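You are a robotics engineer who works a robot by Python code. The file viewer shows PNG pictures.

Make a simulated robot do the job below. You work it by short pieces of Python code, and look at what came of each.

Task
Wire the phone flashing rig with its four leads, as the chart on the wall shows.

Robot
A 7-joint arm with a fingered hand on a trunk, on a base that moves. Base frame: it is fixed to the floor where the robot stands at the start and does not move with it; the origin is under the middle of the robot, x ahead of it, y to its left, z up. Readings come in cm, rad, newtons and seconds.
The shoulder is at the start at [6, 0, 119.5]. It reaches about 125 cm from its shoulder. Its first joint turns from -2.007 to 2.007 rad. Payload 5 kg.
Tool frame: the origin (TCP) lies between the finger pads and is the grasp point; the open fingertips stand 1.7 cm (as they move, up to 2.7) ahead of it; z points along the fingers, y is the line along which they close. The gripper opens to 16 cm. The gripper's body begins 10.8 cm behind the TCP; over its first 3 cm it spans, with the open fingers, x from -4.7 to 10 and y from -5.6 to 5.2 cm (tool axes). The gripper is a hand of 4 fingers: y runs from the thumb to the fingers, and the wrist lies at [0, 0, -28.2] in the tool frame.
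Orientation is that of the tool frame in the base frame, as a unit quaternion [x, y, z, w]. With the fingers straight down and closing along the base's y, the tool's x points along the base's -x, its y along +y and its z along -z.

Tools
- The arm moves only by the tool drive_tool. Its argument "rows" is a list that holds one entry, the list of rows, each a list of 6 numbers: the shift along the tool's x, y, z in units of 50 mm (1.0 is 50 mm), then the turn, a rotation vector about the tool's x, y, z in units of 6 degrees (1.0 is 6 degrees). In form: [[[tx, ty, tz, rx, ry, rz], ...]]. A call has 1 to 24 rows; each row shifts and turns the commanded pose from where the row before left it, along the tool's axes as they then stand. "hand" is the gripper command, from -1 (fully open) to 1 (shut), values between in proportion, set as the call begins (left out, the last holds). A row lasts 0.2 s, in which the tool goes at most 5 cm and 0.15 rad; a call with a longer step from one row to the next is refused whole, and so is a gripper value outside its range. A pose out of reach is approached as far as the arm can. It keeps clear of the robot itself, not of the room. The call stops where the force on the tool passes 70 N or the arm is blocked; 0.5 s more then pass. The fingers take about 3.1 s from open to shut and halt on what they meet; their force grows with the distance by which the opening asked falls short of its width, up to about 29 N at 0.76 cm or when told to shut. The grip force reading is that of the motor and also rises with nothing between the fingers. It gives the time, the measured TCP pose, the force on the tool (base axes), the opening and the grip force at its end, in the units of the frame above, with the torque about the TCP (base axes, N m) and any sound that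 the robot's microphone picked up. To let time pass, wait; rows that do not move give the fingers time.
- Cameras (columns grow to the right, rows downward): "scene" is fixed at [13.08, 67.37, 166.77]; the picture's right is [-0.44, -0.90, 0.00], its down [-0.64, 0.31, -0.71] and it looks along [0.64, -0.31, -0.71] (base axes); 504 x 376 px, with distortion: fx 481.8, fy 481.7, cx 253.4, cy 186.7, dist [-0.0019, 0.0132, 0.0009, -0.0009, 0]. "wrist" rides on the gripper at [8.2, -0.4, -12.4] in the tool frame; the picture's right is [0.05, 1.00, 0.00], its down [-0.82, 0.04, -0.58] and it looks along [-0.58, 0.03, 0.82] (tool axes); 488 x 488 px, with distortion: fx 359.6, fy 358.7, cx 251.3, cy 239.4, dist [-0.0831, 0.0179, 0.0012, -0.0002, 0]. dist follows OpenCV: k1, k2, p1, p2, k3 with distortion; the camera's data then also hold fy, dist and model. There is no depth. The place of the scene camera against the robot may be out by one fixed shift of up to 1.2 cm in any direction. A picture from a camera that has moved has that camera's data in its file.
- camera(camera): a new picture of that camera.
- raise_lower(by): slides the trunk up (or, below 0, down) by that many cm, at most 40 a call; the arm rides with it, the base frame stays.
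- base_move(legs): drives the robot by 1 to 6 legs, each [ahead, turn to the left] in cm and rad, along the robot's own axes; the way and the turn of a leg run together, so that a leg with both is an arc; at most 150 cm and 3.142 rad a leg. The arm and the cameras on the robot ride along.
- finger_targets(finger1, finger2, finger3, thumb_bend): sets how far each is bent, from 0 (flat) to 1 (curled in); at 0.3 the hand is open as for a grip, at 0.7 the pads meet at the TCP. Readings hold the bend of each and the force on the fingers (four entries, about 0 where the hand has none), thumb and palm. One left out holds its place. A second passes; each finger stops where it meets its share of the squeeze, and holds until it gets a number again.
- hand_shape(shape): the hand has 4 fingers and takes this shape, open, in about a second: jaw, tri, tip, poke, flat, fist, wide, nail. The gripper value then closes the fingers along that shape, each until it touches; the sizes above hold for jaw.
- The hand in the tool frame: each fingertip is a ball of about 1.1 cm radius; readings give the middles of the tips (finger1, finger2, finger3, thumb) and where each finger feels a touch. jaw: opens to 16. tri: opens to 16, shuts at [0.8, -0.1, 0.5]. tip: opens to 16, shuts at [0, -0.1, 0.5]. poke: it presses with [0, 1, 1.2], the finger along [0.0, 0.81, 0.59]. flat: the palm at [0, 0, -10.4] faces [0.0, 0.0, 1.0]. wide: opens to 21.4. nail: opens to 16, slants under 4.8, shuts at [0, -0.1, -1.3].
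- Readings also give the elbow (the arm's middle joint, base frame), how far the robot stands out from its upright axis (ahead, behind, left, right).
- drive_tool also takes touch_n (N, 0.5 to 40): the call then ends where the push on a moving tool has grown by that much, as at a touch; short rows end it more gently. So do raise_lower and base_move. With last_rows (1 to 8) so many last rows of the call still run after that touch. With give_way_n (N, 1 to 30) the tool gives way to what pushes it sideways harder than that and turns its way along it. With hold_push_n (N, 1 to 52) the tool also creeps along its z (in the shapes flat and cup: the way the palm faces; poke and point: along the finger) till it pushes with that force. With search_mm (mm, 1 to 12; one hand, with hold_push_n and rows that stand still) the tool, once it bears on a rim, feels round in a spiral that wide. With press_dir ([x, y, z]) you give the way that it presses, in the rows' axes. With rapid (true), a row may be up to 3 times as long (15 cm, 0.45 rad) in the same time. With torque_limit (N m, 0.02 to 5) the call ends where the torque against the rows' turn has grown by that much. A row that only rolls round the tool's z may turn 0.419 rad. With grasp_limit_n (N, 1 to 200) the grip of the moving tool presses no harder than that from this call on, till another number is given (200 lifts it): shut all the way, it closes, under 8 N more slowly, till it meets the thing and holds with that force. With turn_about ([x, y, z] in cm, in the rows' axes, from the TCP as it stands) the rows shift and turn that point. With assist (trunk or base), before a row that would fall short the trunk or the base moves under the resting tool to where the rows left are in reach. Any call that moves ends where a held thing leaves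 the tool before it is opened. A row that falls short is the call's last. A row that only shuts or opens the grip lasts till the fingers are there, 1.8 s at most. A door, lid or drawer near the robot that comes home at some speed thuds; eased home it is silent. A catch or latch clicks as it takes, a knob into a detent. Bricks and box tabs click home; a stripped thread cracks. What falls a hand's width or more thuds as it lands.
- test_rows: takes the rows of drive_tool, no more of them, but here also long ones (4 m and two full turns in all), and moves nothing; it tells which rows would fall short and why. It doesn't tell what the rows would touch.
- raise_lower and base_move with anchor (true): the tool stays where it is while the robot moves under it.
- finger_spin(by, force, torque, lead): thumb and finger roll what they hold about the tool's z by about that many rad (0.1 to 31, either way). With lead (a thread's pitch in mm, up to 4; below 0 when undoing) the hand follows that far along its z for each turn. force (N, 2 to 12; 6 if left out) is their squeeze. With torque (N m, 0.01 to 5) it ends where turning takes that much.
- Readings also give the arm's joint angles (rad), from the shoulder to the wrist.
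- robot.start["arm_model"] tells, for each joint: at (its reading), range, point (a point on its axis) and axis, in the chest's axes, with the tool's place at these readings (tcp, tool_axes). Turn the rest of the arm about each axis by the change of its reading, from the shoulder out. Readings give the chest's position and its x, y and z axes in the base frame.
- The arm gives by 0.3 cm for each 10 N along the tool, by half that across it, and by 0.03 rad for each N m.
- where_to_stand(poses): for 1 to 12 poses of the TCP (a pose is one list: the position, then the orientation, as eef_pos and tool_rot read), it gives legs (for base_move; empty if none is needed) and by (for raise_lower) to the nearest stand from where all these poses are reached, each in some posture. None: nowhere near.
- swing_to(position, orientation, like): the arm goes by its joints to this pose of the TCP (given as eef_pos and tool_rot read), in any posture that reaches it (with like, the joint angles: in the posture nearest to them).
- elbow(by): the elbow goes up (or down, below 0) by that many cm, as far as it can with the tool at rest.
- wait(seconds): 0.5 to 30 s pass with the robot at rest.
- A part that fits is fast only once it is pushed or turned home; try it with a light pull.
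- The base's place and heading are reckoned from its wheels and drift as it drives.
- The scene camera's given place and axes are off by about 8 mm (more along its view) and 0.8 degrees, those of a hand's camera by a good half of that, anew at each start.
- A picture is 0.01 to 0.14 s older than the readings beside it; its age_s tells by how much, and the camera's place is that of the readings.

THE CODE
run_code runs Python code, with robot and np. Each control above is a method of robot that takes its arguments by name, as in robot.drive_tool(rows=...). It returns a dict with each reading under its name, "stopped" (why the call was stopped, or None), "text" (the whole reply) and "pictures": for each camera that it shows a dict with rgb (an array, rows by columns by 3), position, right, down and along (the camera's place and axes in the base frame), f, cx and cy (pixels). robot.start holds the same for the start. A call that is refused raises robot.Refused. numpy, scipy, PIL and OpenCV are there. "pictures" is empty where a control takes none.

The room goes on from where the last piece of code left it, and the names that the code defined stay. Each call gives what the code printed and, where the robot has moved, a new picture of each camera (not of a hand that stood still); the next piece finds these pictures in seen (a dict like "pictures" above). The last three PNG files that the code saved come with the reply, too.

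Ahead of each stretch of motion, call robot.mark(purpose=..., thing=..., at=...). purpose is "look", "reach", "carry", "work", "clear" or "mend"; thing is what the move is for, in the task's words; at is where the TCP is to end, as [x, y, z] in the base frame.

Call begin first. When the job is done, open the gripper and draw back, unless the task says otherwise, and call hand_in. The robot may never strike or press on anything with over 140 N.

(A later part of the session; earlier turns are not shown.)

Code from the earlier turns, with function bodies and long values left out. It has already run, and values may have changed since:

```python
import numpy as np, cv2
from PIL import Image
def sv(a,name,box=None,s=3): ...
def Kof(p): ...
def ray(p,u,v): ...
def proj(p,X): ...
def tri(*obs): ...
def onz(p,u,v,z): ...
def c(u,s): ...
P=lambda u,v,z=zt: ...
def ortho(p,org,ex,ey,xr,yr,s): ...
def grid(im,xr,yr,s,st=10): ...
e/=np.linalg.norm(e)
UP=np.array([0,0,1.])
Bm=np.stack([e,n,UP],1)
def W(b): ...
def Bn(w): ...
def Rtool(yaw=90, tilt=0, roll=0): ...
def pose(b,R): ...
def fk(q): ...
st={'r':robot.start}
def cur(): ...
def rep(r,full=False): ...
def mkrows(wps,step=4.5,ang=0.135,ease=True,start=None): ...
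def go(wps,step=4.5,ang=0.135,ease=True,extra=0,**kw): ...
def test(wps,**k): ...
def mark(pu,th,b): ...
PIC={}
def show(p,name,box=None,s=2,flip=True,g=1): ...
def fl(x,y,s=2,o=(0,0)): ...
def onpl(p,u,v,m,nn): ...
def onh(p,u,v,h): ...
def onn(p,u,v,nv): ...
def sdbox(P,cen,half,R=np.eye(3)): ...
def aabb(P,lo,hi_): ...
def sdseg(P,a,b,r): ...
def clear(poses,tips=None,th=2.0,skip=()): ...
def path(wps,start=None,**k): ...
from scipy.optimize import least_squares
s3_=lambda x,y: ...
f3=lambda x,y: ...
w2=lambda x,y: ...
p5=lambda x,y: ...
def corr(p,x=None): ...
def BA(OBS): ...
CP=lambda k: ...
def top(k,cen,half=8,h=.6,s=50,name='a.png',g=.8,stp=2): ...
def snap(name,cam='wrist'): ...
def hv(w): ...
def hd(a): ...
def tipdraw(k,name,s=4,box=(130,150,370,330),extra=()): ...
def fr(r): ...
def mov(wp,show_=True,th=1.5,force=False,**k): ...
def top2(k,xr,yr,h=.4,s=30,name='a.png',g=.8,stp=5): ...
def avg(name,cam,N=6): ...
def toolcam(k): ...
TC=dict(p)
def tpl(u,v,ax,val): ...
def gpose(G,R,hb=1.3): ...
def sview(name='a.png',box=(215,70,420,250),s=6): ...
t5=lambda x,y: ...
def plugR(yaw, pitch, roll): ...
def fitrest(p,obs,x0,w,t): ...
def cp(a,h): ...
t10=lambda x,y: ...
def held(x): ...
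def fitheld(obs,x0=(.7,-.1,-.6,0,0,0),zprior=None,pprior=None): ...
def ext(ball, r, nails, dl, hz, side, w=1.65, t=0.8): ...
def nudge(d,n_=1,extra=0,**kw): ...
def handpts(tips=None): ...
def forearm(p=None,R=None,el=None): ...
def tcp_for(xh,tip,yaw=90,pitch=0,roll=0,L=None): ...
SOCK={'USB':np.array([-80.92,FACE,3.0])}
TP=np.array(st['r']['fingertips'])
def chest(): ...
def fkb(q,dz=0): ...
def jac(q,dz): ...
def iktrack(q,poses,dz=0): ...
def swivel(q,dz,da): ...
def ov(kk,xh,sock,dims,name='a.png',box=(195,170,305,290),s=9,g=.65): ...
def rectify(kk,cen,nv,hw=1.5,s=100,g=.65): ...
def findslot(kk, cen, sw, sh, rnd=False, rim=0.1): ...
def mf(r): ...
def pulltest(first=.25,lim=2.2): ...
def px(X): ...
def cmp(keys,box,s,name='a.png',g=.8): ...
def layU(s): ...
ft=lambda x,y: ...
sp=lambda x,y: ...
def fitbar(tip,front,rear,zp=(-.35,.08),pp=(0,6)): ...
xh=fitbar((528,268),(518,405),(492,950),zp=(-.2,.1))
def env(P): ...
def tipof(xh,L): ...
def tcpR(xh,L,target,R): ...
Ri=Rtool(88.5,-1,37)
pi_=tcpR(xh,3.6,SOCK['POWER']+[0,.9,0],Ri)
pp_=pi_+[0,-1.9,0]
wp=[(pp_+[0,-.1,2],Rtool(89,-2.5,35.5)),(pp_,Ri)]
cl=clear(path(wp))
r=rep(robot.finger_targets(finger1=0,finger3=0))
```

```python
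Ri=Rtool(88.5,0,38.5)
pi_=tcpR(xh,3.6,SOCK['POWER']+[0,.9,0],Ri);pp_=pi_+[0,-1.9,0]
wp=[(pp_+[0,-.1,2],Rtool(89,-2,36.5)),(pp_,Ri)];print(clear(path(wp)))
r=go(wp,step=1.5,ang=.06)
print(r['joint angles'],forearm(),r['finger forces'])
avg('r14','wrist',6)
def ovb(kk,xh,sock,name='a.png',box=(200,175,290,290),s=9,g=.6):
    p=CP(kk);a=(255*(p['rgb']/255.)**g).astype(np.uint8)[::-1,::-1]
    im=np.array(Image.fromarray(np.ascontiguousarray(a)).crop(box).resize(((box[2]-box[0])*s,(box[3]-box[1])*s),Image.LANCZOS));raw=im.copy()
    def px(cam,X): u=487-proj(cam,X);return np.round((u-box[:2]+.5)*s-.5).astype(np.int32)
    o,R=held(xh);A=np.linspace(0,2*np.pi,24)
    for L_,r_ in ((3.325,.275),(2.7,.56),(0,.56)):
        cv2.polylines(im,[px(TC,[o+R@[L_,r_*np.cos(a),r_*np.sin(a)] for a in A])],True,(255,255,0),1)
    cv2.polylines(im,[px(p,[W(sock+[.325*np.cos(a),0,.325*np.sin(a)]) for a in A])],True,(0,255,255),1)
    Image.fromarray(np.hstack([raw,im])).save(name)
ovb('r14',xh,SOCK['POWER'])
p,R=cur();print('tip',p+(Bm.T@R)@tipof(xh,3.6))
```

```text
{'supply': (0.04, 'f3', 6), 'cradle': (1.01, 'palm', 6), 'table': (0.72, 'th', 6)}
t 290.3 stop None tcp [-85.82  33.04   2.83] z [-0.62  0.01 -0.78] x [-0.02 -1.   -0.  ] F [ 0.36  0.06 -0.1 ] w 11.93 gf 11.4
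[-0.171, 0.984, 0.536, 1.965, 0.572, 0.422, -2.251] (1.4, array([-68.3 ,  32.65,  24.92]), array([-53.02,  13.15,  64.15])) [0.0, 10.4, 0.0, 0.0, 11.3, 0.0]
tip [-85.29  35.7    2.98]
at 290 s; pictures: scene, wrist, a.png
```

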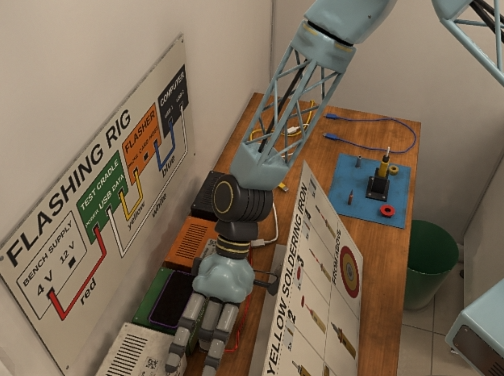

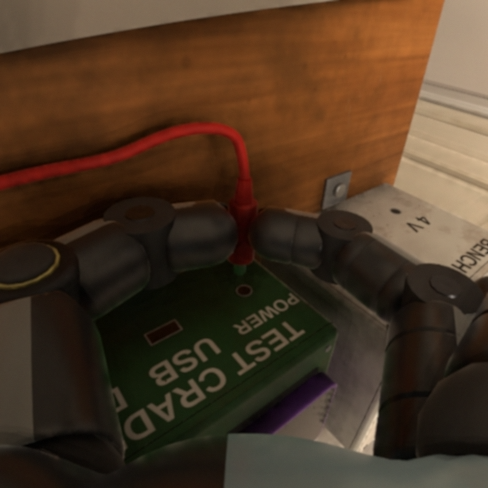

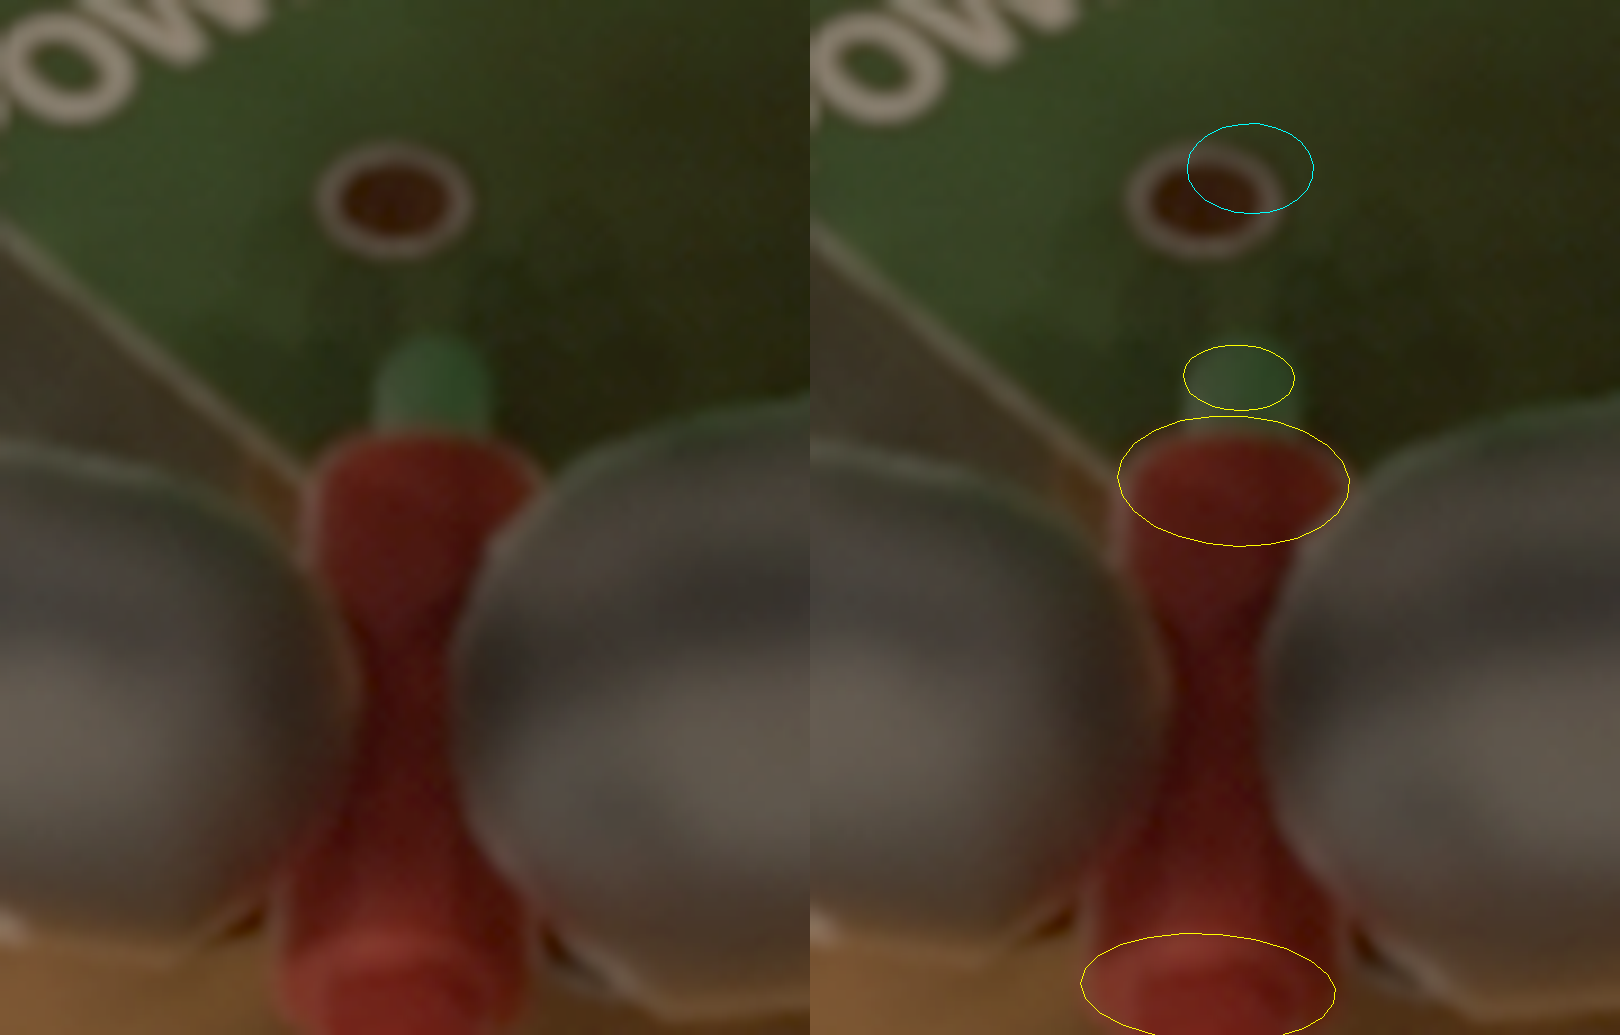

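```python
c9=lambda x,y:fl(x,y,9,(200,175))
def fitbar2(cv,tip,front,rear,zp=(-.2,.1),pp=(0,6)):
    obs=[((3.6-.275,0,0),cv(*tip)),((2.7,0,0),cv(*front)),((0,0,0),cv(*rear))]
    def res(x):
        o,R=held(np.r_[x,0]);r=list(np.ravel([(proj(TC,o+R@np.array(m))[0]-uv) for m,uv in obs]))
        r[3]*=.3;r[5]*=.5
        r.append(((o+R@[o[0],0,0])[2]-zp[0])/zp[1]*.6);r.append((x[4]-pp[0])/pp[1]*.6);return np.array(r)
    s=least_squares(res,(1,-.2,-.4,0,0));print('held',s.x,'rms',np.sqrt(np.mean(s.fun**2)));return np.r_[s.x,0]
xh=fitbar2(c9,(433,392),(424,498),(403,990))
Hs=onn(CP('r14'),*c9(394,202),36.7);print('hole',Hs, 'usb',findslot('r14',SOCK['USB'],1.29,.57),findslot('r14',SOCK['POWER'],.6,.6,True))
p,R=cur();tp=p+(Bm.T@R)@tipof(xh,3.6);print('tip',tp,'d',Hs-tp)
```

```text
held [ 0.94 -0.3  -0.17 -0.06  2.09] rms 0.1483276582642091
hole [-85.49  36.7    2.95] usb (array([-81.33,  36.7 ,   2.94]), array([163.16, 331.55]), 0.8904449939727783) (array([-85.48,  36.7 ,   2.95]), array([243.6 , 290.09]), 0.9116722941398621)
tip [-85.34  35.69   2.88] d [-0.14  1.01  0.07]
at 290 s; pictures: none, as the robot has not moved
```

```python
mark('work','red lead plug into POWER',pi_+[-.3,0,0])
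r=nudge([-.14,.55,.07],2)
r=nudge([0,.6,0],3,touch_n=2.5)
print(r['finger forces'],r['bend'])
avg('r15','wrist',5);SOCK['POWER']=Hs;ovb('r15',xh,Hs)
p,R=cur();tp=p+(Bm.T@R)@tipof(xh,3.6);print('tip',tp,'d',Hs-tp,findslot('r15',np.array([-81.33,36.7,2.94]),1.29,.57))
```

```text
t 290.9 stop None tcp [-85.89  33.6    2.91] z [-0.62  0.02 -0.78] x [-0.02 -1.   -0.  ] F [ 0.27 -0.29 -0.2 ] w 11.93 gf 11.0
t 292.4 stop stopped in row 3: the force on the tool changed by as much as was asked; the commanded pose now lies on the row's line, as far along as the tool got tcp [-85.85  34.11   3.  ] z [-0.62  0.02 -0.78] x [-0.02 -1.   -0.  ] F [-0.49  0.09  1.1 ] w 11.88 gf 11.0
[0.1, 11.5, 0.0, 0.0, 11.0, 0.1] [0.11, 0.74, 0.08, 0.59]
tip [-85.37  36.75   3.05] d [-0.12 -0.05 -0.11] (array([-81.19,  36.7 ,   3.05]), array([155.67, 313.96]), 0.5964450836181641)
at 292 s; pictures: scene, wrist, a.png
```

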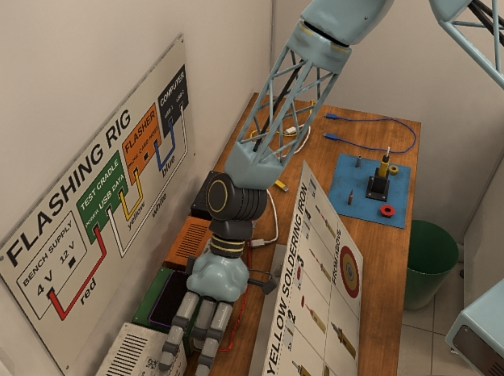

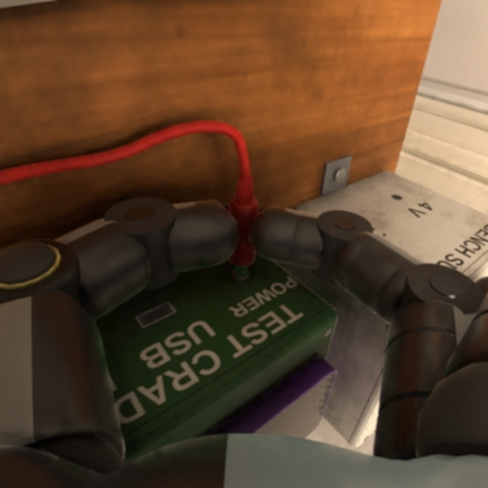

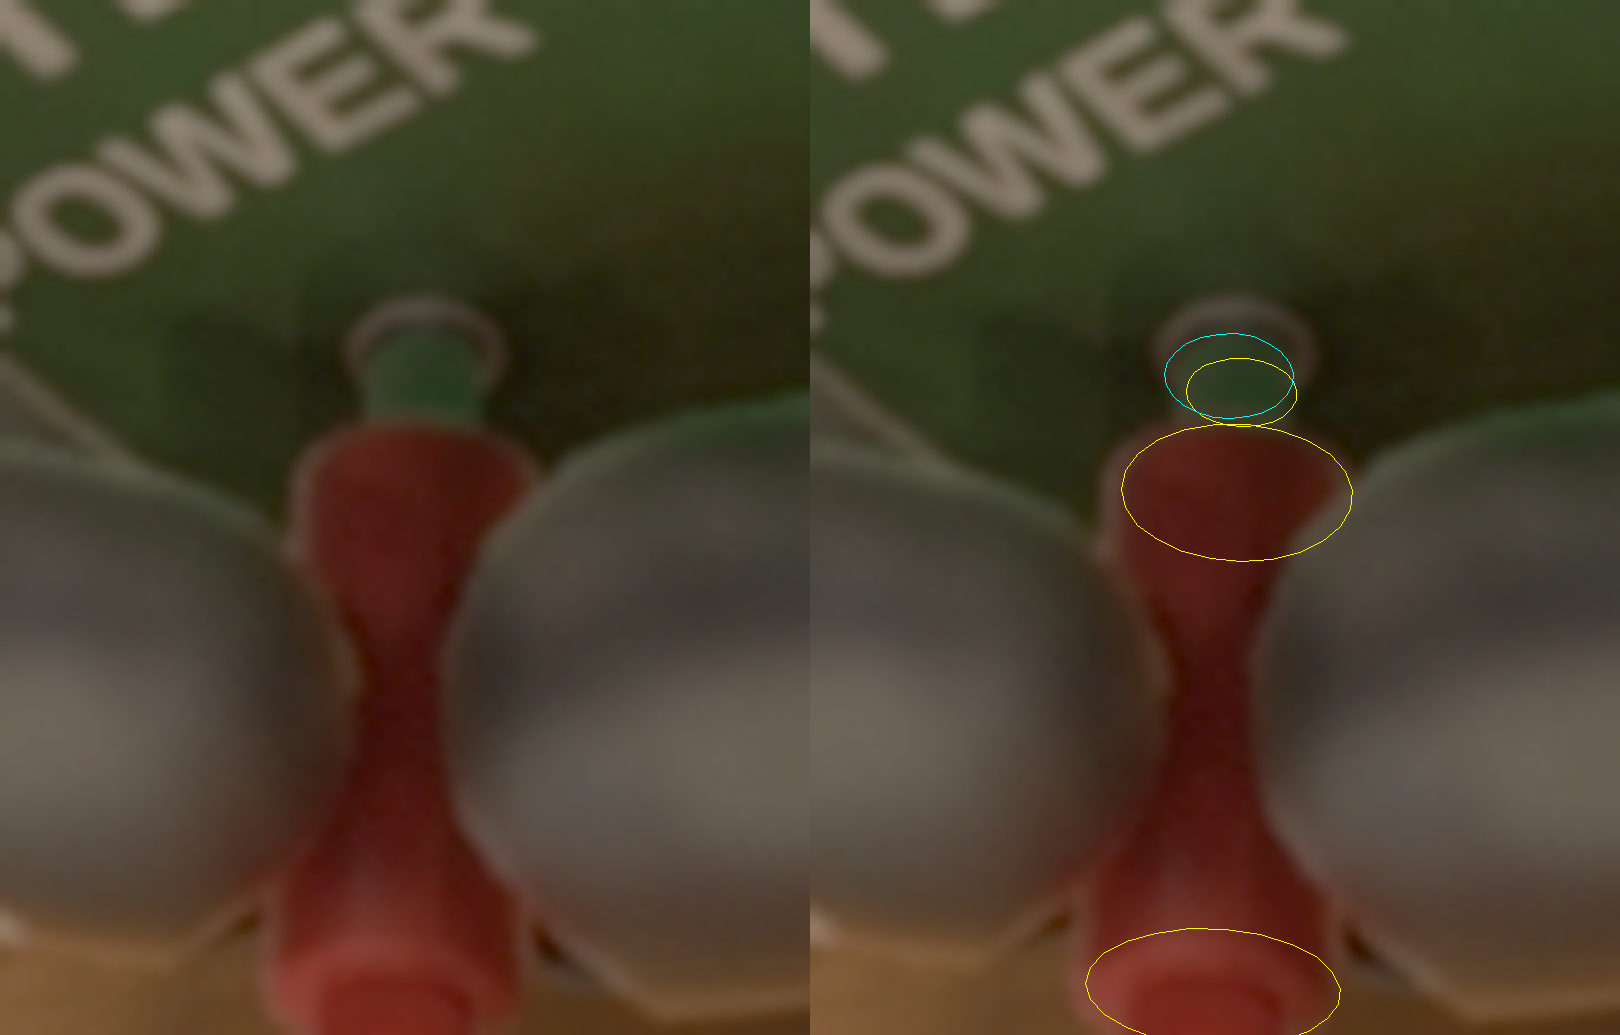

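```python
r=nudge([0,1.05,0],5,touch_n=9)
print(r['finger forces'],r['bend'],r['torque'])
avg('r16','wrist',5);ovb('r16',xh,Hs)
p,R=cur();tp=p+(Bm.T@R)@tipof(xh,3.6);print('tip',tp)
```

```text
t 294.1 stop stopped in row 5: the force on the tool changed by as much as was asked; the commanded pose now lies on the row's line, as far along as the tool got tcp [-85.78  34.64   3.01] z [-0.62  0.02 -0.78] x [-0.02 -1.   -0.  ] F [ 0.42 -0.02  0.9 ] w 11.87 gf 12.7
[0.0, 13.0, 0.0, 0.0, 11.9, 0.1] [0.11, 0.74, 0.08, 0.59] [0.02, -0.06, 0.03]
tip [-85.3   37.28   3.06]
at 294 s; pictures: scene, wrist, a.png
```

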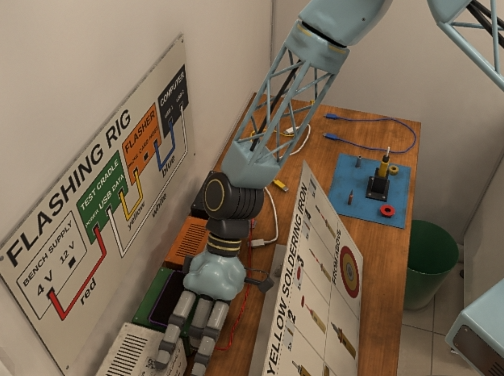

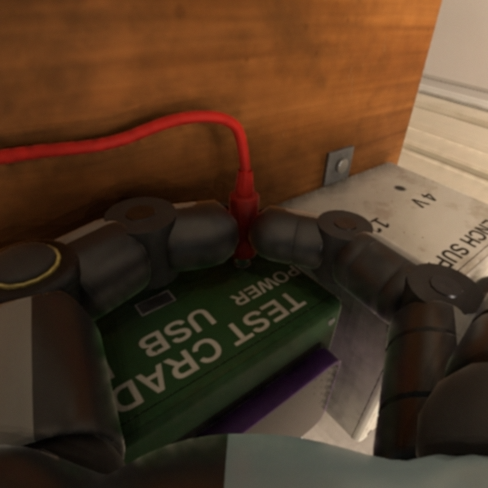

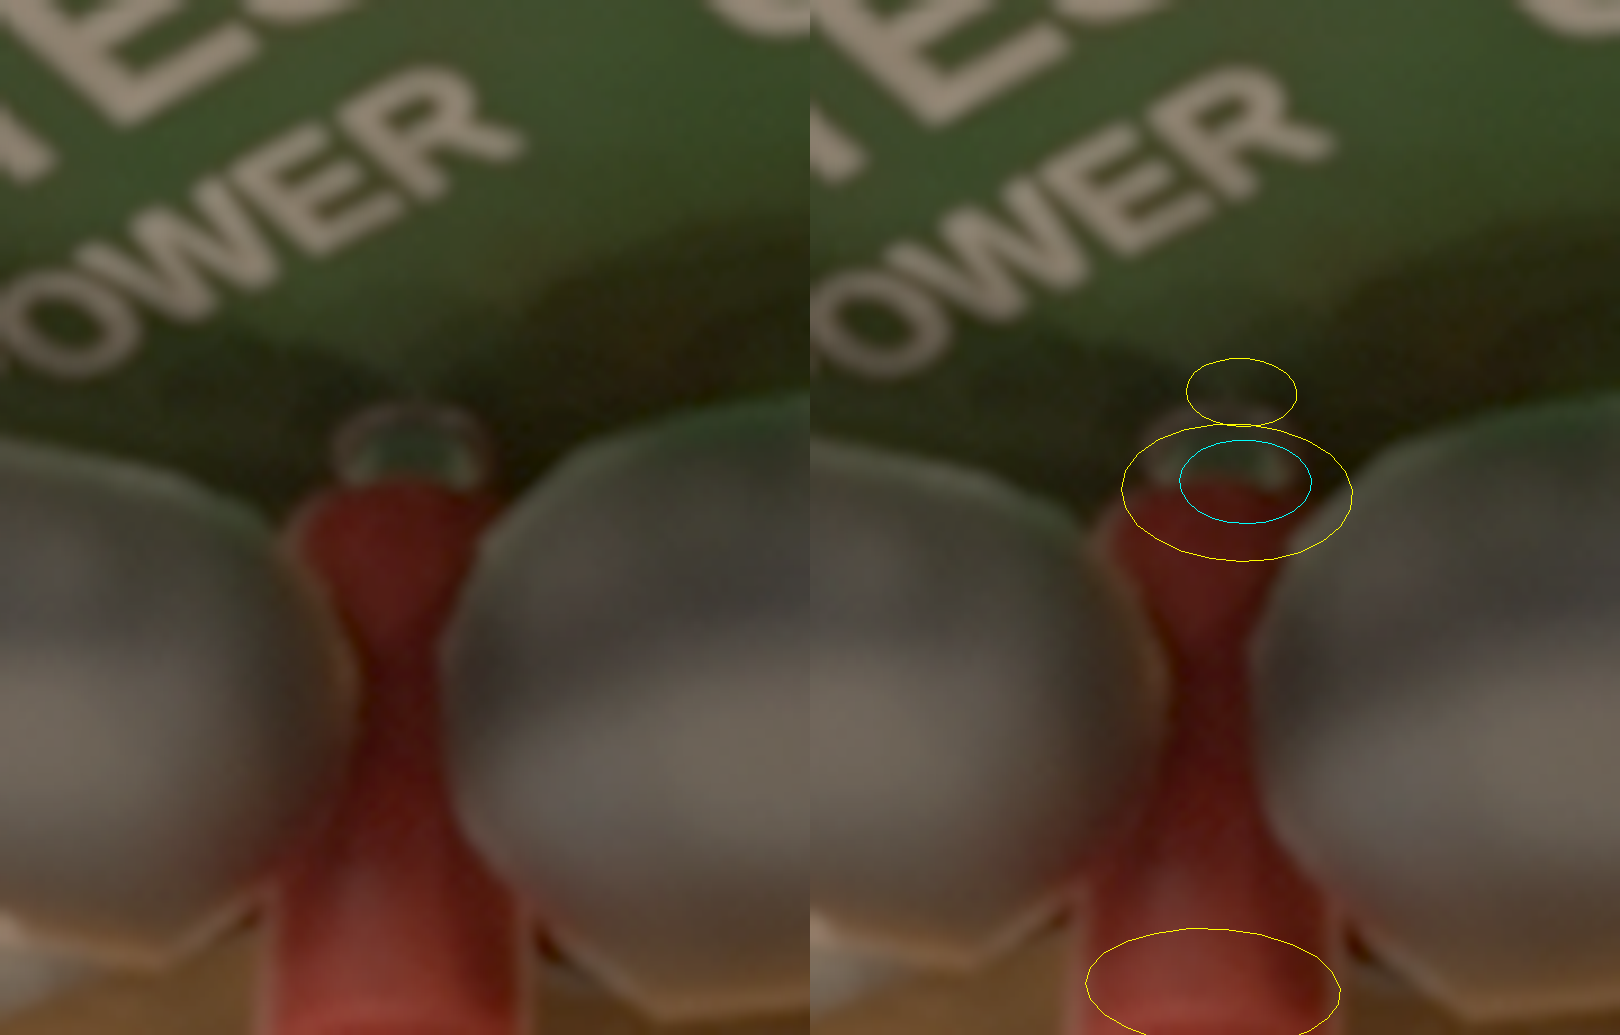

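```python
ims=[]
for k in ('r14','r15','r16'):
    a=(255*(PIC[k]['rgb']/255.)**.55).astype(np.uint8)[::-1,::-1];b=(222,190,268,325)
    ims.append(np.array(Image.fromarray(np.ascontiguousarray(a)).crop(b).resize(((b[2]-b[0])*9,(b[3]-b[1])*9),Image.LANCZOS)))
Image.fromarray(np.hstack(ims)).save('a.png')
# face depth from label agreement between views
def rect(k,nn,xr=(-86.5,-78.5),yr=(3.8,6.8),s=50): return ortho(CP(k),W((0,nn,0)),e,UP,xr,yr,s).astype(np.float32).mean(2)
for k1,k2 in (('r10','r14'),('r13','r14'),('r14','r16'),('r10','W22')):
    out=[]
    for nn in (36.4,36.55,36.7,36.85):
        A=rect(k1,nn,(-87,-80),(4.6,7.2));B=rect(k2,nn,(-86,-82),(5.3,6.5))
        m=cv2.matchTemplate(A,B,cv2.TM_CCOEFF_NORMED);j,i=np.unravel_index(m.argmax(),m.shape);out.append((nn,round(i/50-1,2),round(.7-j/50,2),round(float(m.max()),2)))
    print(k1,k2,out)
```

```text
r10 r14 [(36.4, np.float64(-0.26), np.float64(-0.04), 0.47), (36.55, np.float64(0.74), np.float64(0.7), 0.5), (36.7, np.float64(0.6), np.float64(0.66), 0.74), (36.85, np.float64(0.44), np.float64(0.38), 0.73)]
r13 r14 [(36.4, np.float64(0.16), np.float64(0.32), 0.71), (36.55, np.float64(0.16), np.float64(0.22), 0.76), (36.7, np.float64(0.16), np.float64(0.14), 0.8), (36.85, np.float64(0.16), np.float64(0.04), 0.85)]
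r14 r16 [(36.4, np.float64(-0.04), np.float64(-0.24), 0.97), (36.55, np.float64(-0.04), np.float64(-0.22), 0.98), (36.7, np.float64(-0.02), np.float64(-0.22), 0.98), (36.85, np.float64(-0.02), np.float64(-0.2), 0.99)]
r10 W22 [(36.4, np.float64(0.12), np.float64(-0.7), 0.32), (36.55, np.float64(0.88), np.float64(-0.6), 0.3), (36.7, np.float64(0.42), np.float64(0.44), 0.39), (36.85, np.float64(0.36), np.float64(0.16), 0.53)]
at 294 s; pictures: a.png
```

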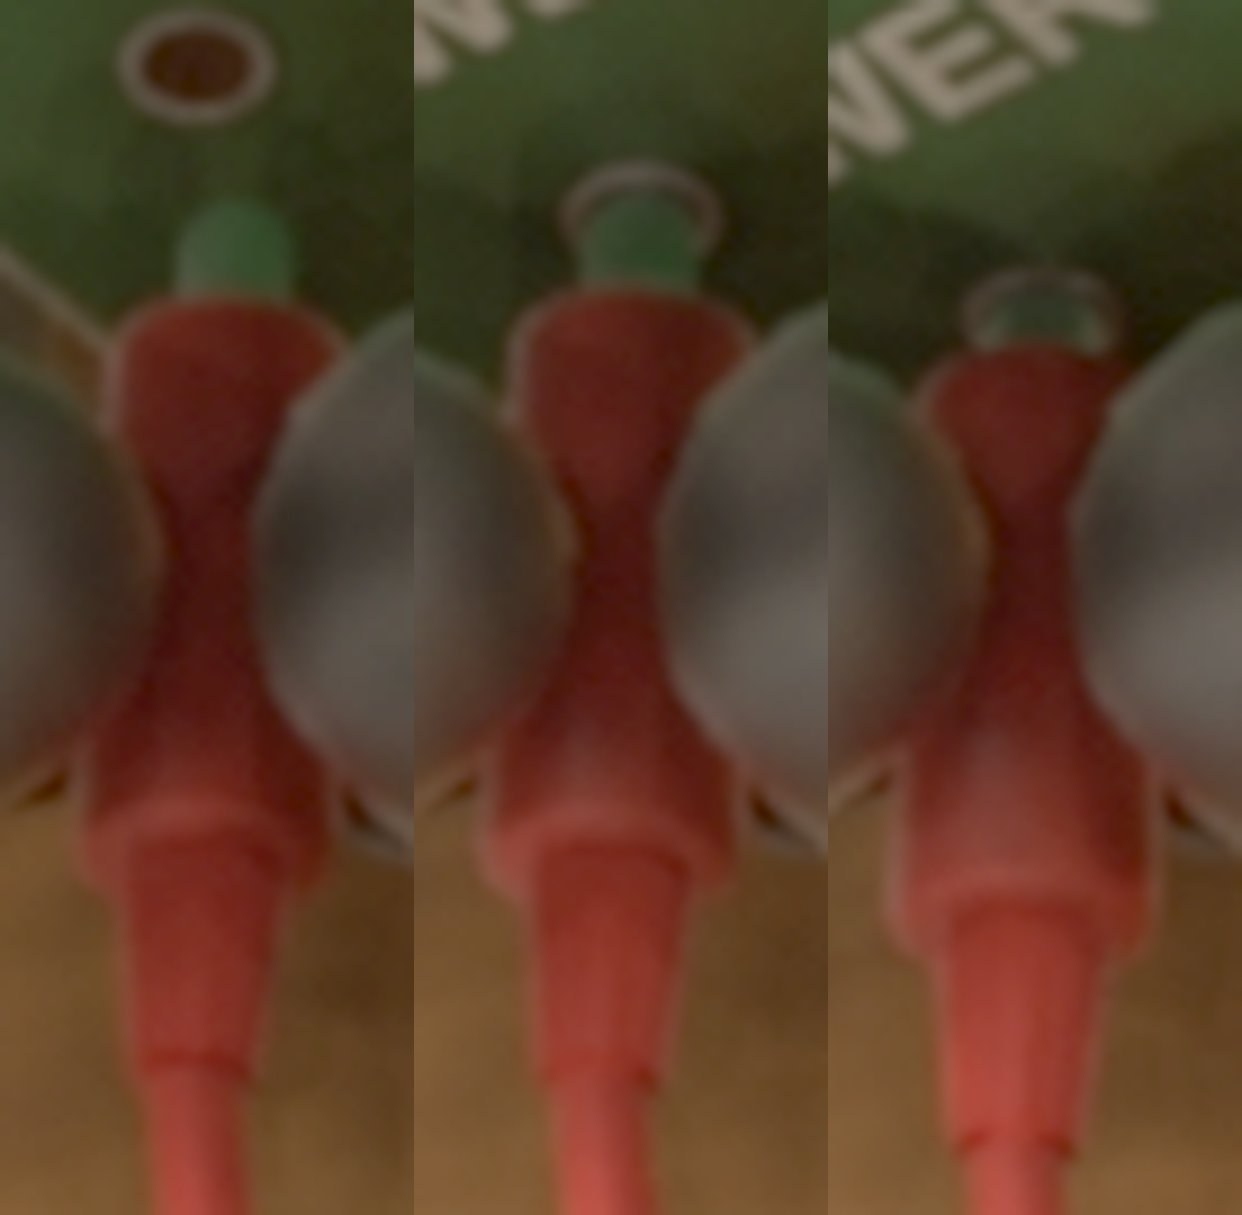

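```python
p,R=cur();pd=[float(v) for v in R.T@(Bm@np.array([0,1.,0]))]
r=rep(robot.drive_tool(rows=[[[0.]*6]*4],hold_push_n=8,search_mm=2,press_dir=pd));print(r['text'][:600])
print(r['finger forces'],r['bend'],r['torque'])
avg('r17','wrist',5)
def strip(keys,b=(222,190,268,335),s=8,name='a.png',g=.55):
    ims=[]
    for k in keys:
        a=(255*(PIC[k]['rgb']/255.)**g).astype(np.uint8)[::-1,::-1]
        ims.append(np.array(Image.fromarray(np.ascontiguousarray(a)).crop(b).resize(((b[2]-b[0])*s,(b[3]-b[1])*s),Image.LANCZOS)))
    Image.fromarray(np.hstack(ims)).save(name)
strip(['r15','r16','r17'])
```

```text
t 306.8 stop stopped in row 4: it sank and bears again, or is held from two sides; the commanded pose is now the measured one tcp [-85.82  35.23   3.28] z [-0.63  0.02 -0.78] x [-0.04 -1.    0.01] F [-0.21 -1.83  1.3 ] w 11.95 gf 13.0
t: 306.8
eef_pos: [55.62, 56.67, 83.21]
tool_rot: [-0.36, 0.872, 0.306, -0.13]
contact_force: [-1.4, -1.2, 1.3]
mean force: [-3.18, -4.49, 0.14]
torque: [0.01, -0.01, 0.0]
grip_width: 11.95
finger_force: 13.0
shape: fingers
bend: [0.11, 0.74, 0.08, 0.59]
finger forces: [0.1, 12.3, 0.1, 0.0, 12.5, 0.0]
fingertips: [[3.05, 11.44, -0.74], [-0.05, 0.92, -1.11], [-3.0, 11.77, -1.12], [0.04, -1.65, -1.26]]
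touch: [-, [-0.21, 0.28, -0.19], -, [-0.14, -0.81, -0.34]]
joint angles: [-0.182, 0.995, 0.536, 1.909, 0.536, 0.457, -2.183]
elbow: [64.72, 18.93, 143.73]
joints allow a turn about the tool's z of
[0.1, 12.3, 0.1, 0.0, 12.5, 0.0] [0.11, 0.74, 0.08, 0.59] [0.01, -0.01, 0.0]
at 307 s; pictures: scene, wrist, a.png
```

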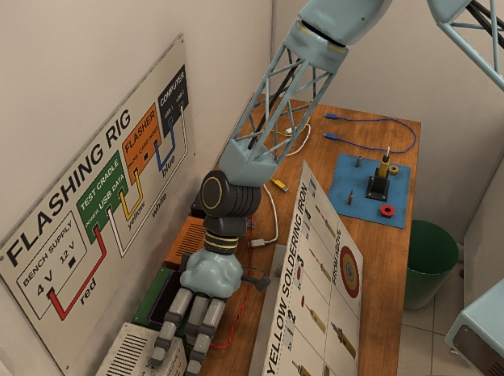

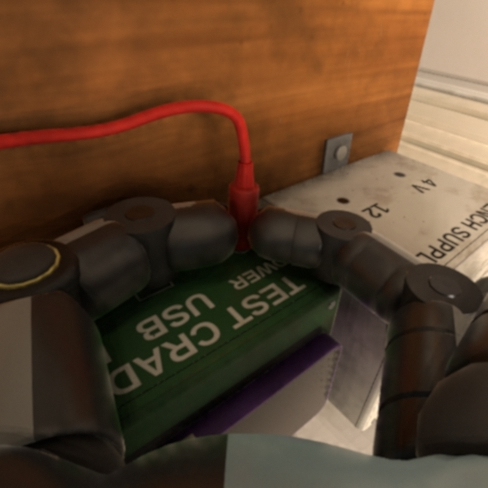

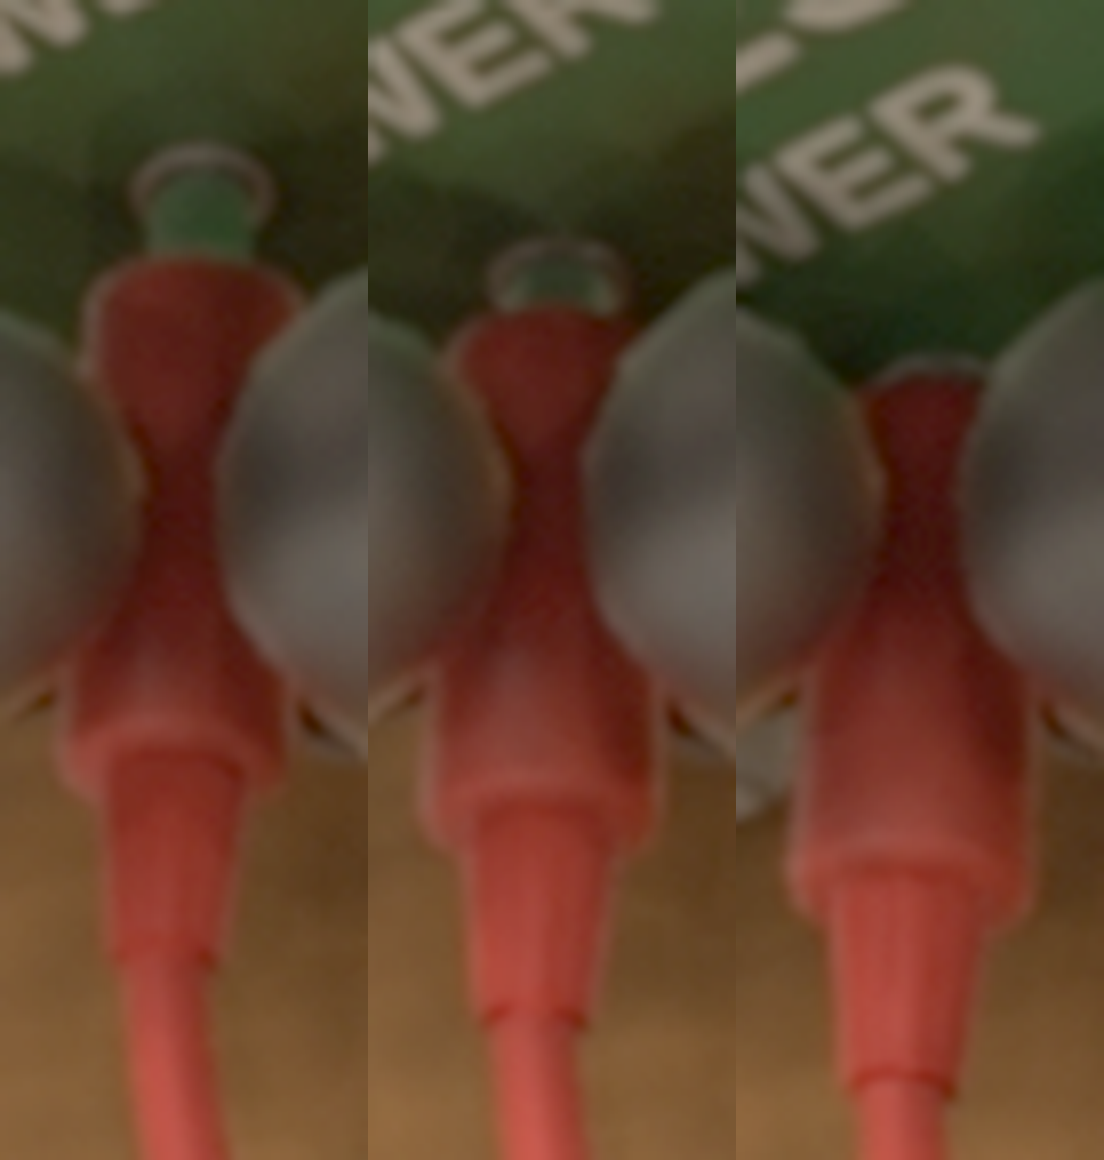

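```python
xh2=fitbar2(lambda x,y:fl(x,y,8,(222,190)),(190,345),(188,440),(176,895),zp=(-.2,.1)) if 0 else None
p,R=cur();ax=p+(Bm.T@R)@[0,-.3,-.2];print('axis at pinch',ax)
ax=np.array([-85.42,0,3.17])
def ballpose(nn,R,ax): return np.array([ax[0],nn,ax[2]])-(Bm.T@R)@[0,-.15,-1.25]
R2_=Rtool(97,8,2)
wp=[(p+[0,-2.7,0],R),(ballpose(32.3,Rtool(94,3,20),ax)+[0,0,.3],Rtool(94,3,20)),(ballpose(32.7,R2_,ax),R2_)]
TO=np.array([[3,12.45,-1.45],[0,2.2,-1.15],[-3,12.45,-1.45],[0,-2.45,-1.4]])
print(clear(path(wp,step=1.2,ang=.08)[2:],TO,2),clear([(ballpose(34.25,R2_,ax),R2_)],TP,2))
```

```text
axis at pinch [-85.46  35.22   3.25]
{'supply': (0.49, 'f3', 12), 'cradle': (0.36, 'palm', 0), 'table': (0.75, 'th', 0)} {'supply': (-0.06, 'f3', 0), 'cradle': (0.73, 'th', 0), 'table': (1.91, 'f2', 0)}
at 307 s; pictures: none, as the robot has not moved
```

```python
R2_=Rtool(94,8,2)
mark('work','red lead plug, pressed home in POWER',ballpose(33.2,R2_,ax))
r=rep(robot.drive_tool(rows=[[[0.]*6]*2],hand=hv(2.2)));print(r['fingertips'])
p,R=cur()
wp=[(p+[0,-2.7,0],R),(ballpose(32.2,Rtool(93,3,20),ax)+[0,0,.3],Rtool(93,3,20)),(ballpose(32.55,R2_,ax),R2_)]
print(clear(path(wp,step=1.2,ang=.08)[2:],None,2),clear([(ballpose(33.3,R2_,ax),R2_)],TP,2))
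q=iktrack(r['joint angles'],path(wp));print(forearm(wp[-1][0],R2_,fkb(q)[2]))
r=go(wp,step=1.3,ang=.1)
print(forearm(),r['fingertips'])
avg('r18','wrist',5);tipdraw('r18','a.png',s=5,box=(130,130,370,330))
```

```text
t 308.4 stop None tcp [-85.8   35.33   3.45] z [-0.62  0.02 -0.78] x [-0.04 -1.    0.01] F [-0.64 -0.19  3.6 ] w 2.19 gf 0.0
[[2.99, 12.36, -1.36], [-0.08, 2.2, -1.12], [-3.04, 12.35, -1.38], [-0.01, -2.32, -1.29]]
{'supply': (0.38, 'f3', 13), 'cradle': (0.46, 'f2', 0), 'flasher': (1.99, 'th', 0), 'table': (0.95, 'th', 4)} {'supply': (0.22, 'f3', 0), 'cradle': (1.98, 'th', 0), 'table': (1.91, 'f2', 0)}
(3.7, array([-84.38,  28.86,  29.85]), array([-82.68,  10.53,  72.29]))
t 310.9 stop None tcp [-85.72  32.76   1.71] z [-0.05  0.13 -0.99] x [ 0.06 -0.99 -0.14] F [ 0.48 -0.51  0.8 ] w 2.29 gf 0.0
(3.6, array([-84.31,  28.99,  29.62]), array([-81.54,  10.91,  72.33])) [[2.98, 12.39, -1.52], [-0.08, 2.2, -1.12], [-3.02, 12.45, -1.51], [-0.01, -2.32, -1.29]]
at 311 s; pictures: scene, wrist, a.png
```

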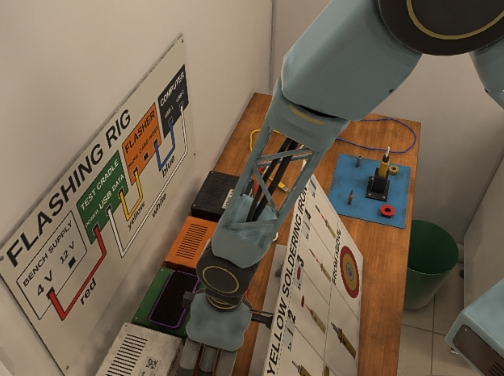

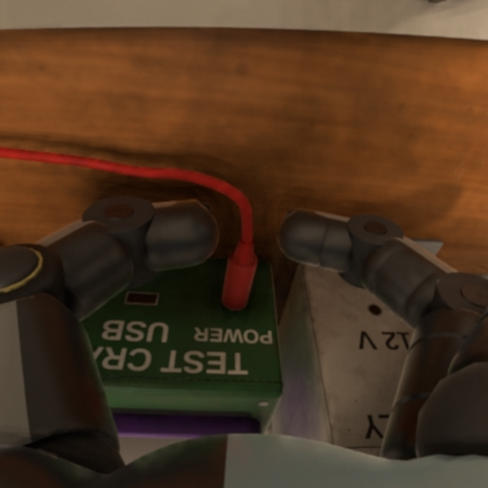

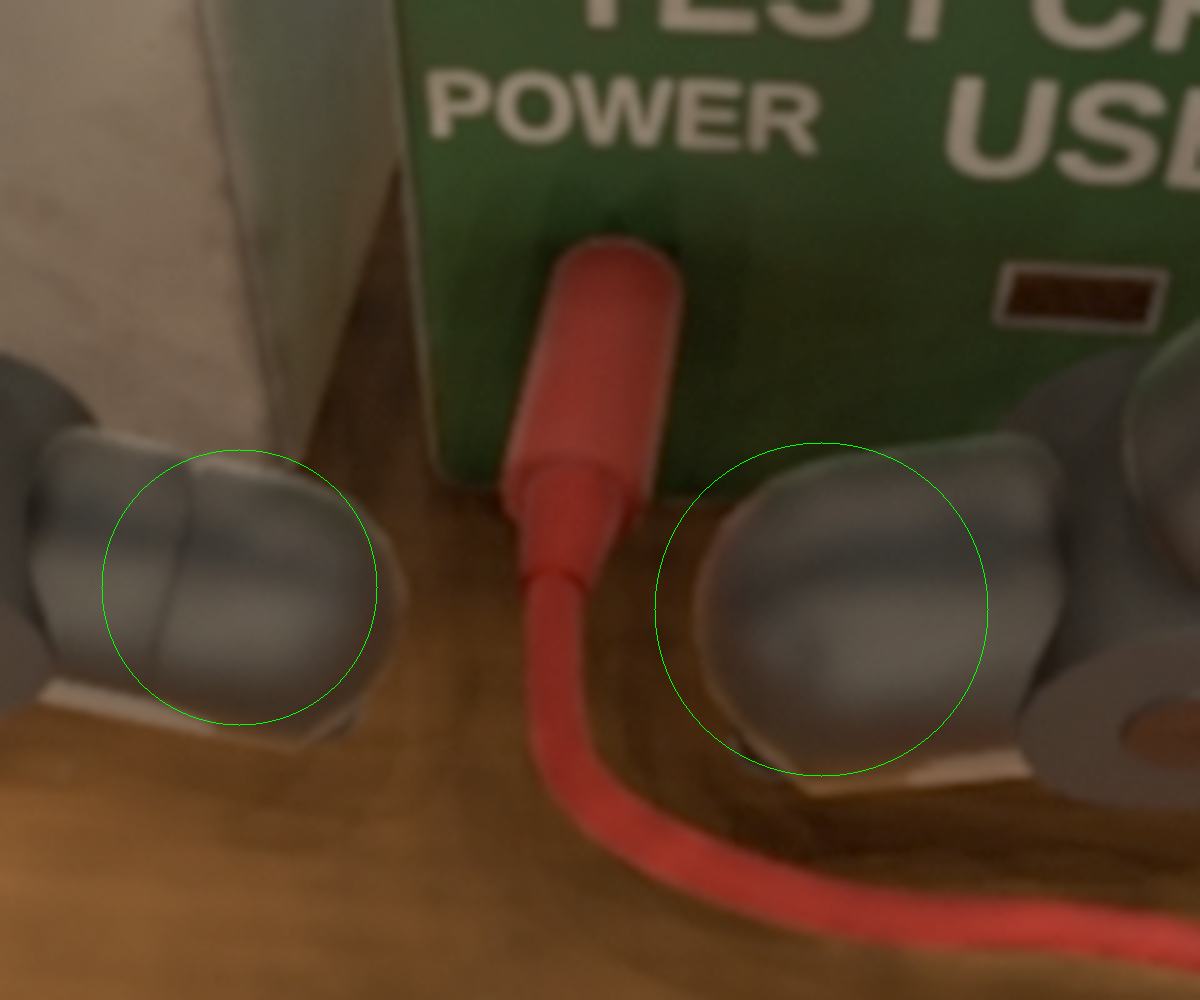

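```python
f5=lambda x,y:fl(x,y,5,(130,130))
cw=CP('r18');print('usb',findslot('r18',SOCK['USB'],1.29,.57),'rear',onh(cw,*f5(573,505),3.0),'front',onh(cw,*f5(617,290),3.0))
r=rep(robot.drive_tool(rows=[[[0.]*6]*2],hand=hv(.6)));print(r['finger forces'],r['fingertips'])
r=nudge([0,1.2,0],6,touch_n=13)
print(r['finger forces'],r['touch'] if 'touch' in r else '')
avg('r19','wrist',5);tipdraw('r19','a.png',s=5,box=(130,130,370,330))
cw=CP('r19');print('usb',findslot('r19',SOCK['USB'],1.29,.57))
```

```text
usb (array([-81.09,  36.7 ,   3.01]), array([141.65, 297.69]), 0.8330681324005127) rear [-85.35  33.61   3.  ] front [-85.25  36.46   3.  ]
t 312.2 stop None tcp [-85.74  32.73   1.69] z [-0.05  0.13 -0.99] x [ 0.06 -0.99 -0.13] F [0.51 0.33 0.6 ] w 0.59 gf 0.1
[0.0, 0.0, 0.1, 0.2, 0.1, 0.0] [[2.98, 12.39, -1.52], [0.0, 1.28, -1.07], [-3.02, 12.45, -1.51], [0.02, -1.62, -1.47]]
t 314.1 stop None tcp [-85.66  33.9    1.62] z [-0.05  0.13 -0.99] x [ 0.07 -0.99 -0.14] F [ 1.33 -2.17 -0.7 ] w 0.74 gf 0.0
[0.1, 0.9, 1.2, 0.1, 2.2, 0.0] [None, [-0.17, 0.67, -1.5], [-3.96, 12.27, -1.57], [-0.18, -0.56, -1.64]]
usb (array([-80.63,  36.7 ,   3.05]), array([128.51, 282.49]), 0.13910149037837982)
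at 314 s; pictures: scene, wrist, a.png
```

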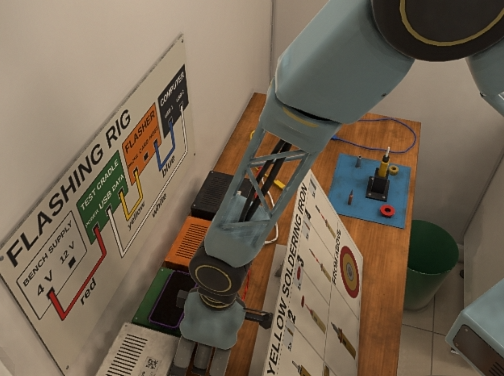

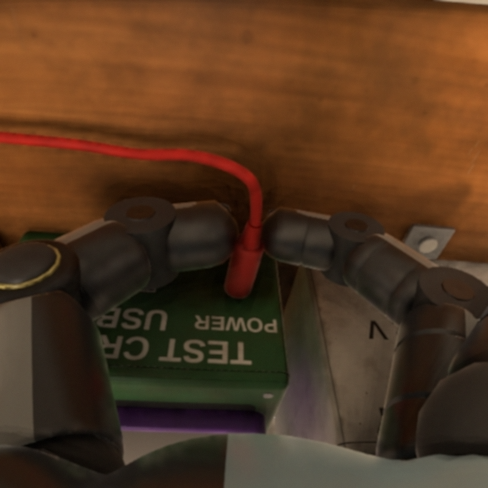

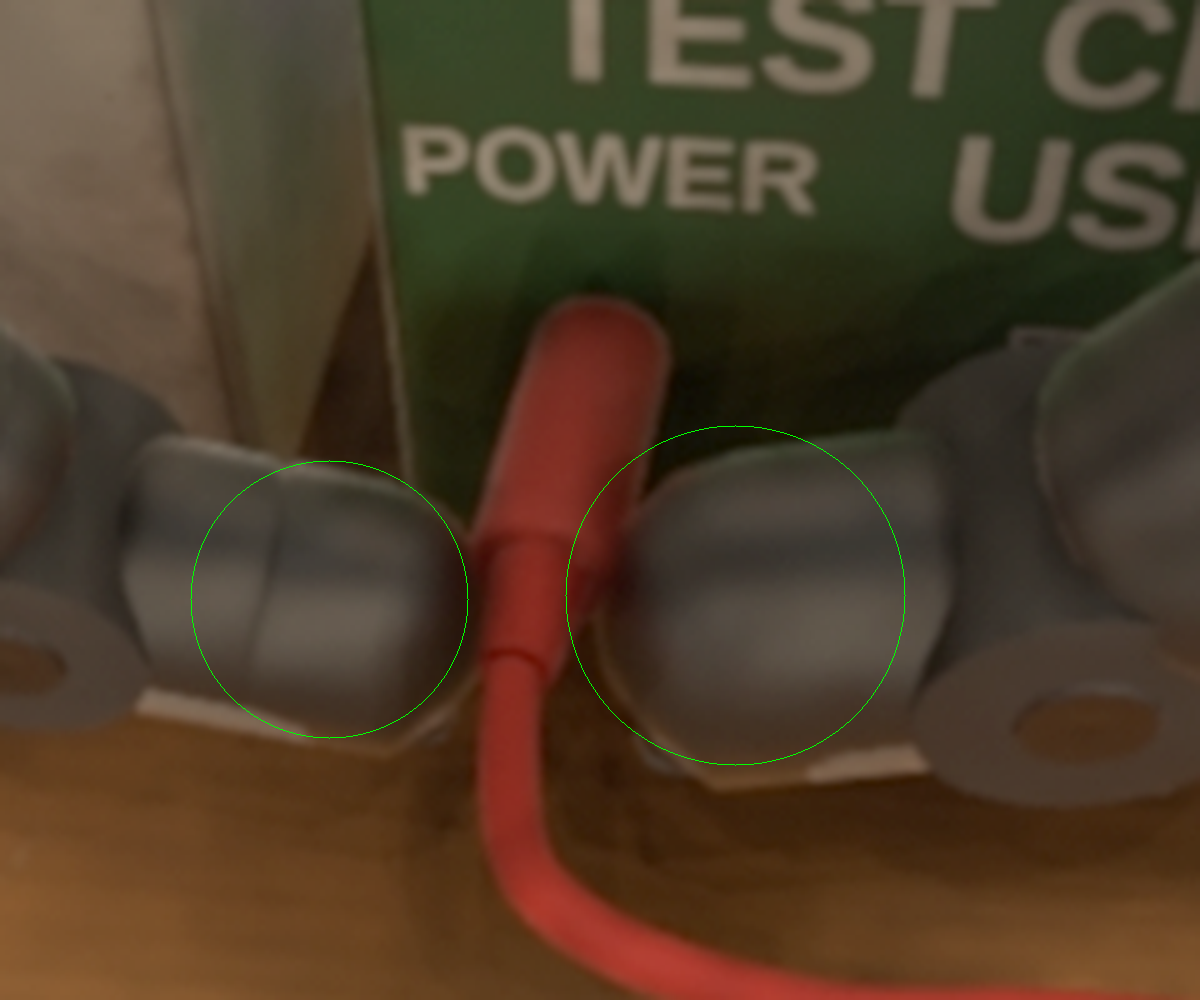

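```python
for k,ft_,rt_ in (('r18',(614,238),(575,460)),('r19',(600,297),(535,535))):
    cw=CP(k);print(k,'front top',onh(cw,*f5(*ft_),3.57),'rear top',onh(cw,*f5(*rt_),3.57))
ims=[]
for k in ('r14','r18','r19'):
    xr,yr=(-87.5,-79.5),(1,6.5);im=ortho(CP(k),W((0,36.7,0)),e,UP,xr,yr,55);im=(255*(im/255.)**.55).astype(np.uint8);ims.append(grid(im,xr,yr,55,1))
Image.fromarray(np.hstack(ims)).save('a.png')
print(st['r']['text'])
```

```text
r18 front top [-85.28  36.47   3.57] rear top [-85.31  33.53   3.57]
r19 front top [-85.3   36.65   3.57] rear top [-85.48  33.73   3.57]
t: 314.1
eef_pos: [54.83, 55.59, 81.55]
tool_rot: [-0.431, 0.899, 0.047, 0.053]
contact_force: [-0.5, -2.5, -0.7]
torque: [0.07, 0.0, 0.14]
grip_width: 0.74
finger_force: 0.0
shape: nail
bend: [0.02, 0.73, 0.01, 0.59]
finger forces: [0.1, 0.9, 1.2, 0.1, 2.2, 0.0]
fingertips: [[2.98, 12.39, -1.52], [-0.03, 1.52, -1.09], [-2.95, 12.49, -1.53], [0.02, -1.62, -1.47]]
touch: [-, [-0.17, 0.67, -1.5], [-3.96, 12.27, -1.57], [-0.18, -0.56, -1.64]]
joint angles: [-0.927, 0.792, -0.051, 2.023, 0.288, 0.192, -1.698]
elbow: [42.36, 36.31, 151.74]
joints allow a turn about the tool's z of: [5.585, -2.618]
trunk travel left (down, up): [-55.1, 43.9]
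robot x, y, heading: [18.38, 1.3, 0.157]
stands out: [51.0, 31.0, 60.7, 35.0]
chest position: [18.21, 1.47, 119.71]
chest axes: [[0.9883, 0.1528, 0.0], [-0.1528, 0.9883, -0.0001], [0.0, 0.0001, 1.0]]
at 314 s; pictures: a.png
```

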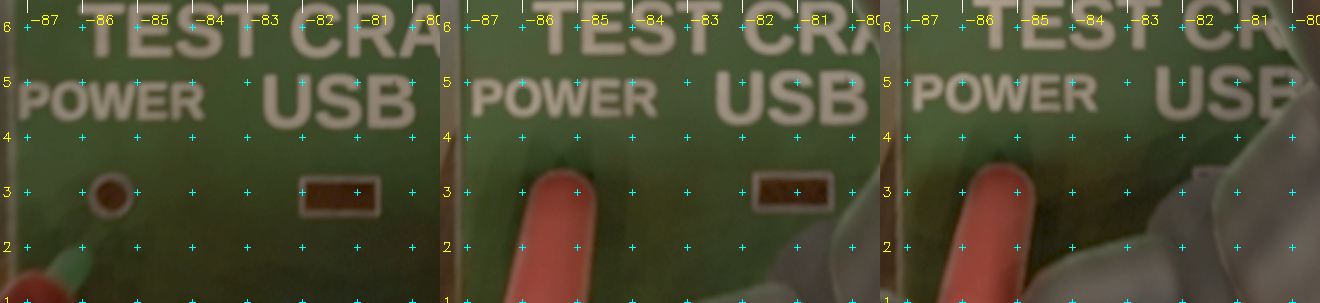

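```python
p,R=cur();c=p+(Bm.T@R)@[0,-.15,-1.25];print(c)
R3=Rtool(98,9,2);c2=np.array([-85.37,33.15,3.13])
p2=c2-(Bm.T@R3)@[0,-.15,-1.25]
TD=np.array([[3,9.6,.4],[0,1.2,-1.1],[-3,9.6,.4],[0,-1.6,-1.45]])
print(p2,clear([(p2+[0,.3,0],R3)],TD,2))
r=go([(p2,R3)],step=.4,ang=.04,ease=False)
r=rep(robot.drive_tool(rows=[[[0.]*6]*2],hand=1,grasp_limit_n=14));print(r['finger forces'],r['touch'],r['bend'])
avg('r20','wrist',3);tipdraw('r20','a.png',s=5,box=(130,130,370,330))
```

```text
[-85.45  33.75   2.85]
[-85.59  33.32   1.9 ] {'supply': (0.32, 'f3', 0), 'cradle': (1.49, 'th', 0), 'table': (0.27, 'f1', 0)}
t 315.0 stop None tcp [-85.52  33.44   1.86] z [-0.06  0.16 -0.99] x [ 0.13 -0.98 -0.16] F [ 0.17 -1.21  0.1 ] w 0.63 gf 0.0
t 316.1 stop None tcp [-85.52  33.43   1.83] z [-0.06  0.15 -0.99] x [ 0.13 -0.98 -0.16] F [ 1.38 -0.9  -0.3 ] w 0.32 gf 14.2
[0.0, 10.0, 0.1, 0.0, 11.3, 0.0] [None, [-0.25, 0.47, -1.48], None, [-0.41, -0.48, -1.61]] [0.18, 0.74, 0.17, 0.86]
at 316 s; pictures: scene, wrist, a.png
```

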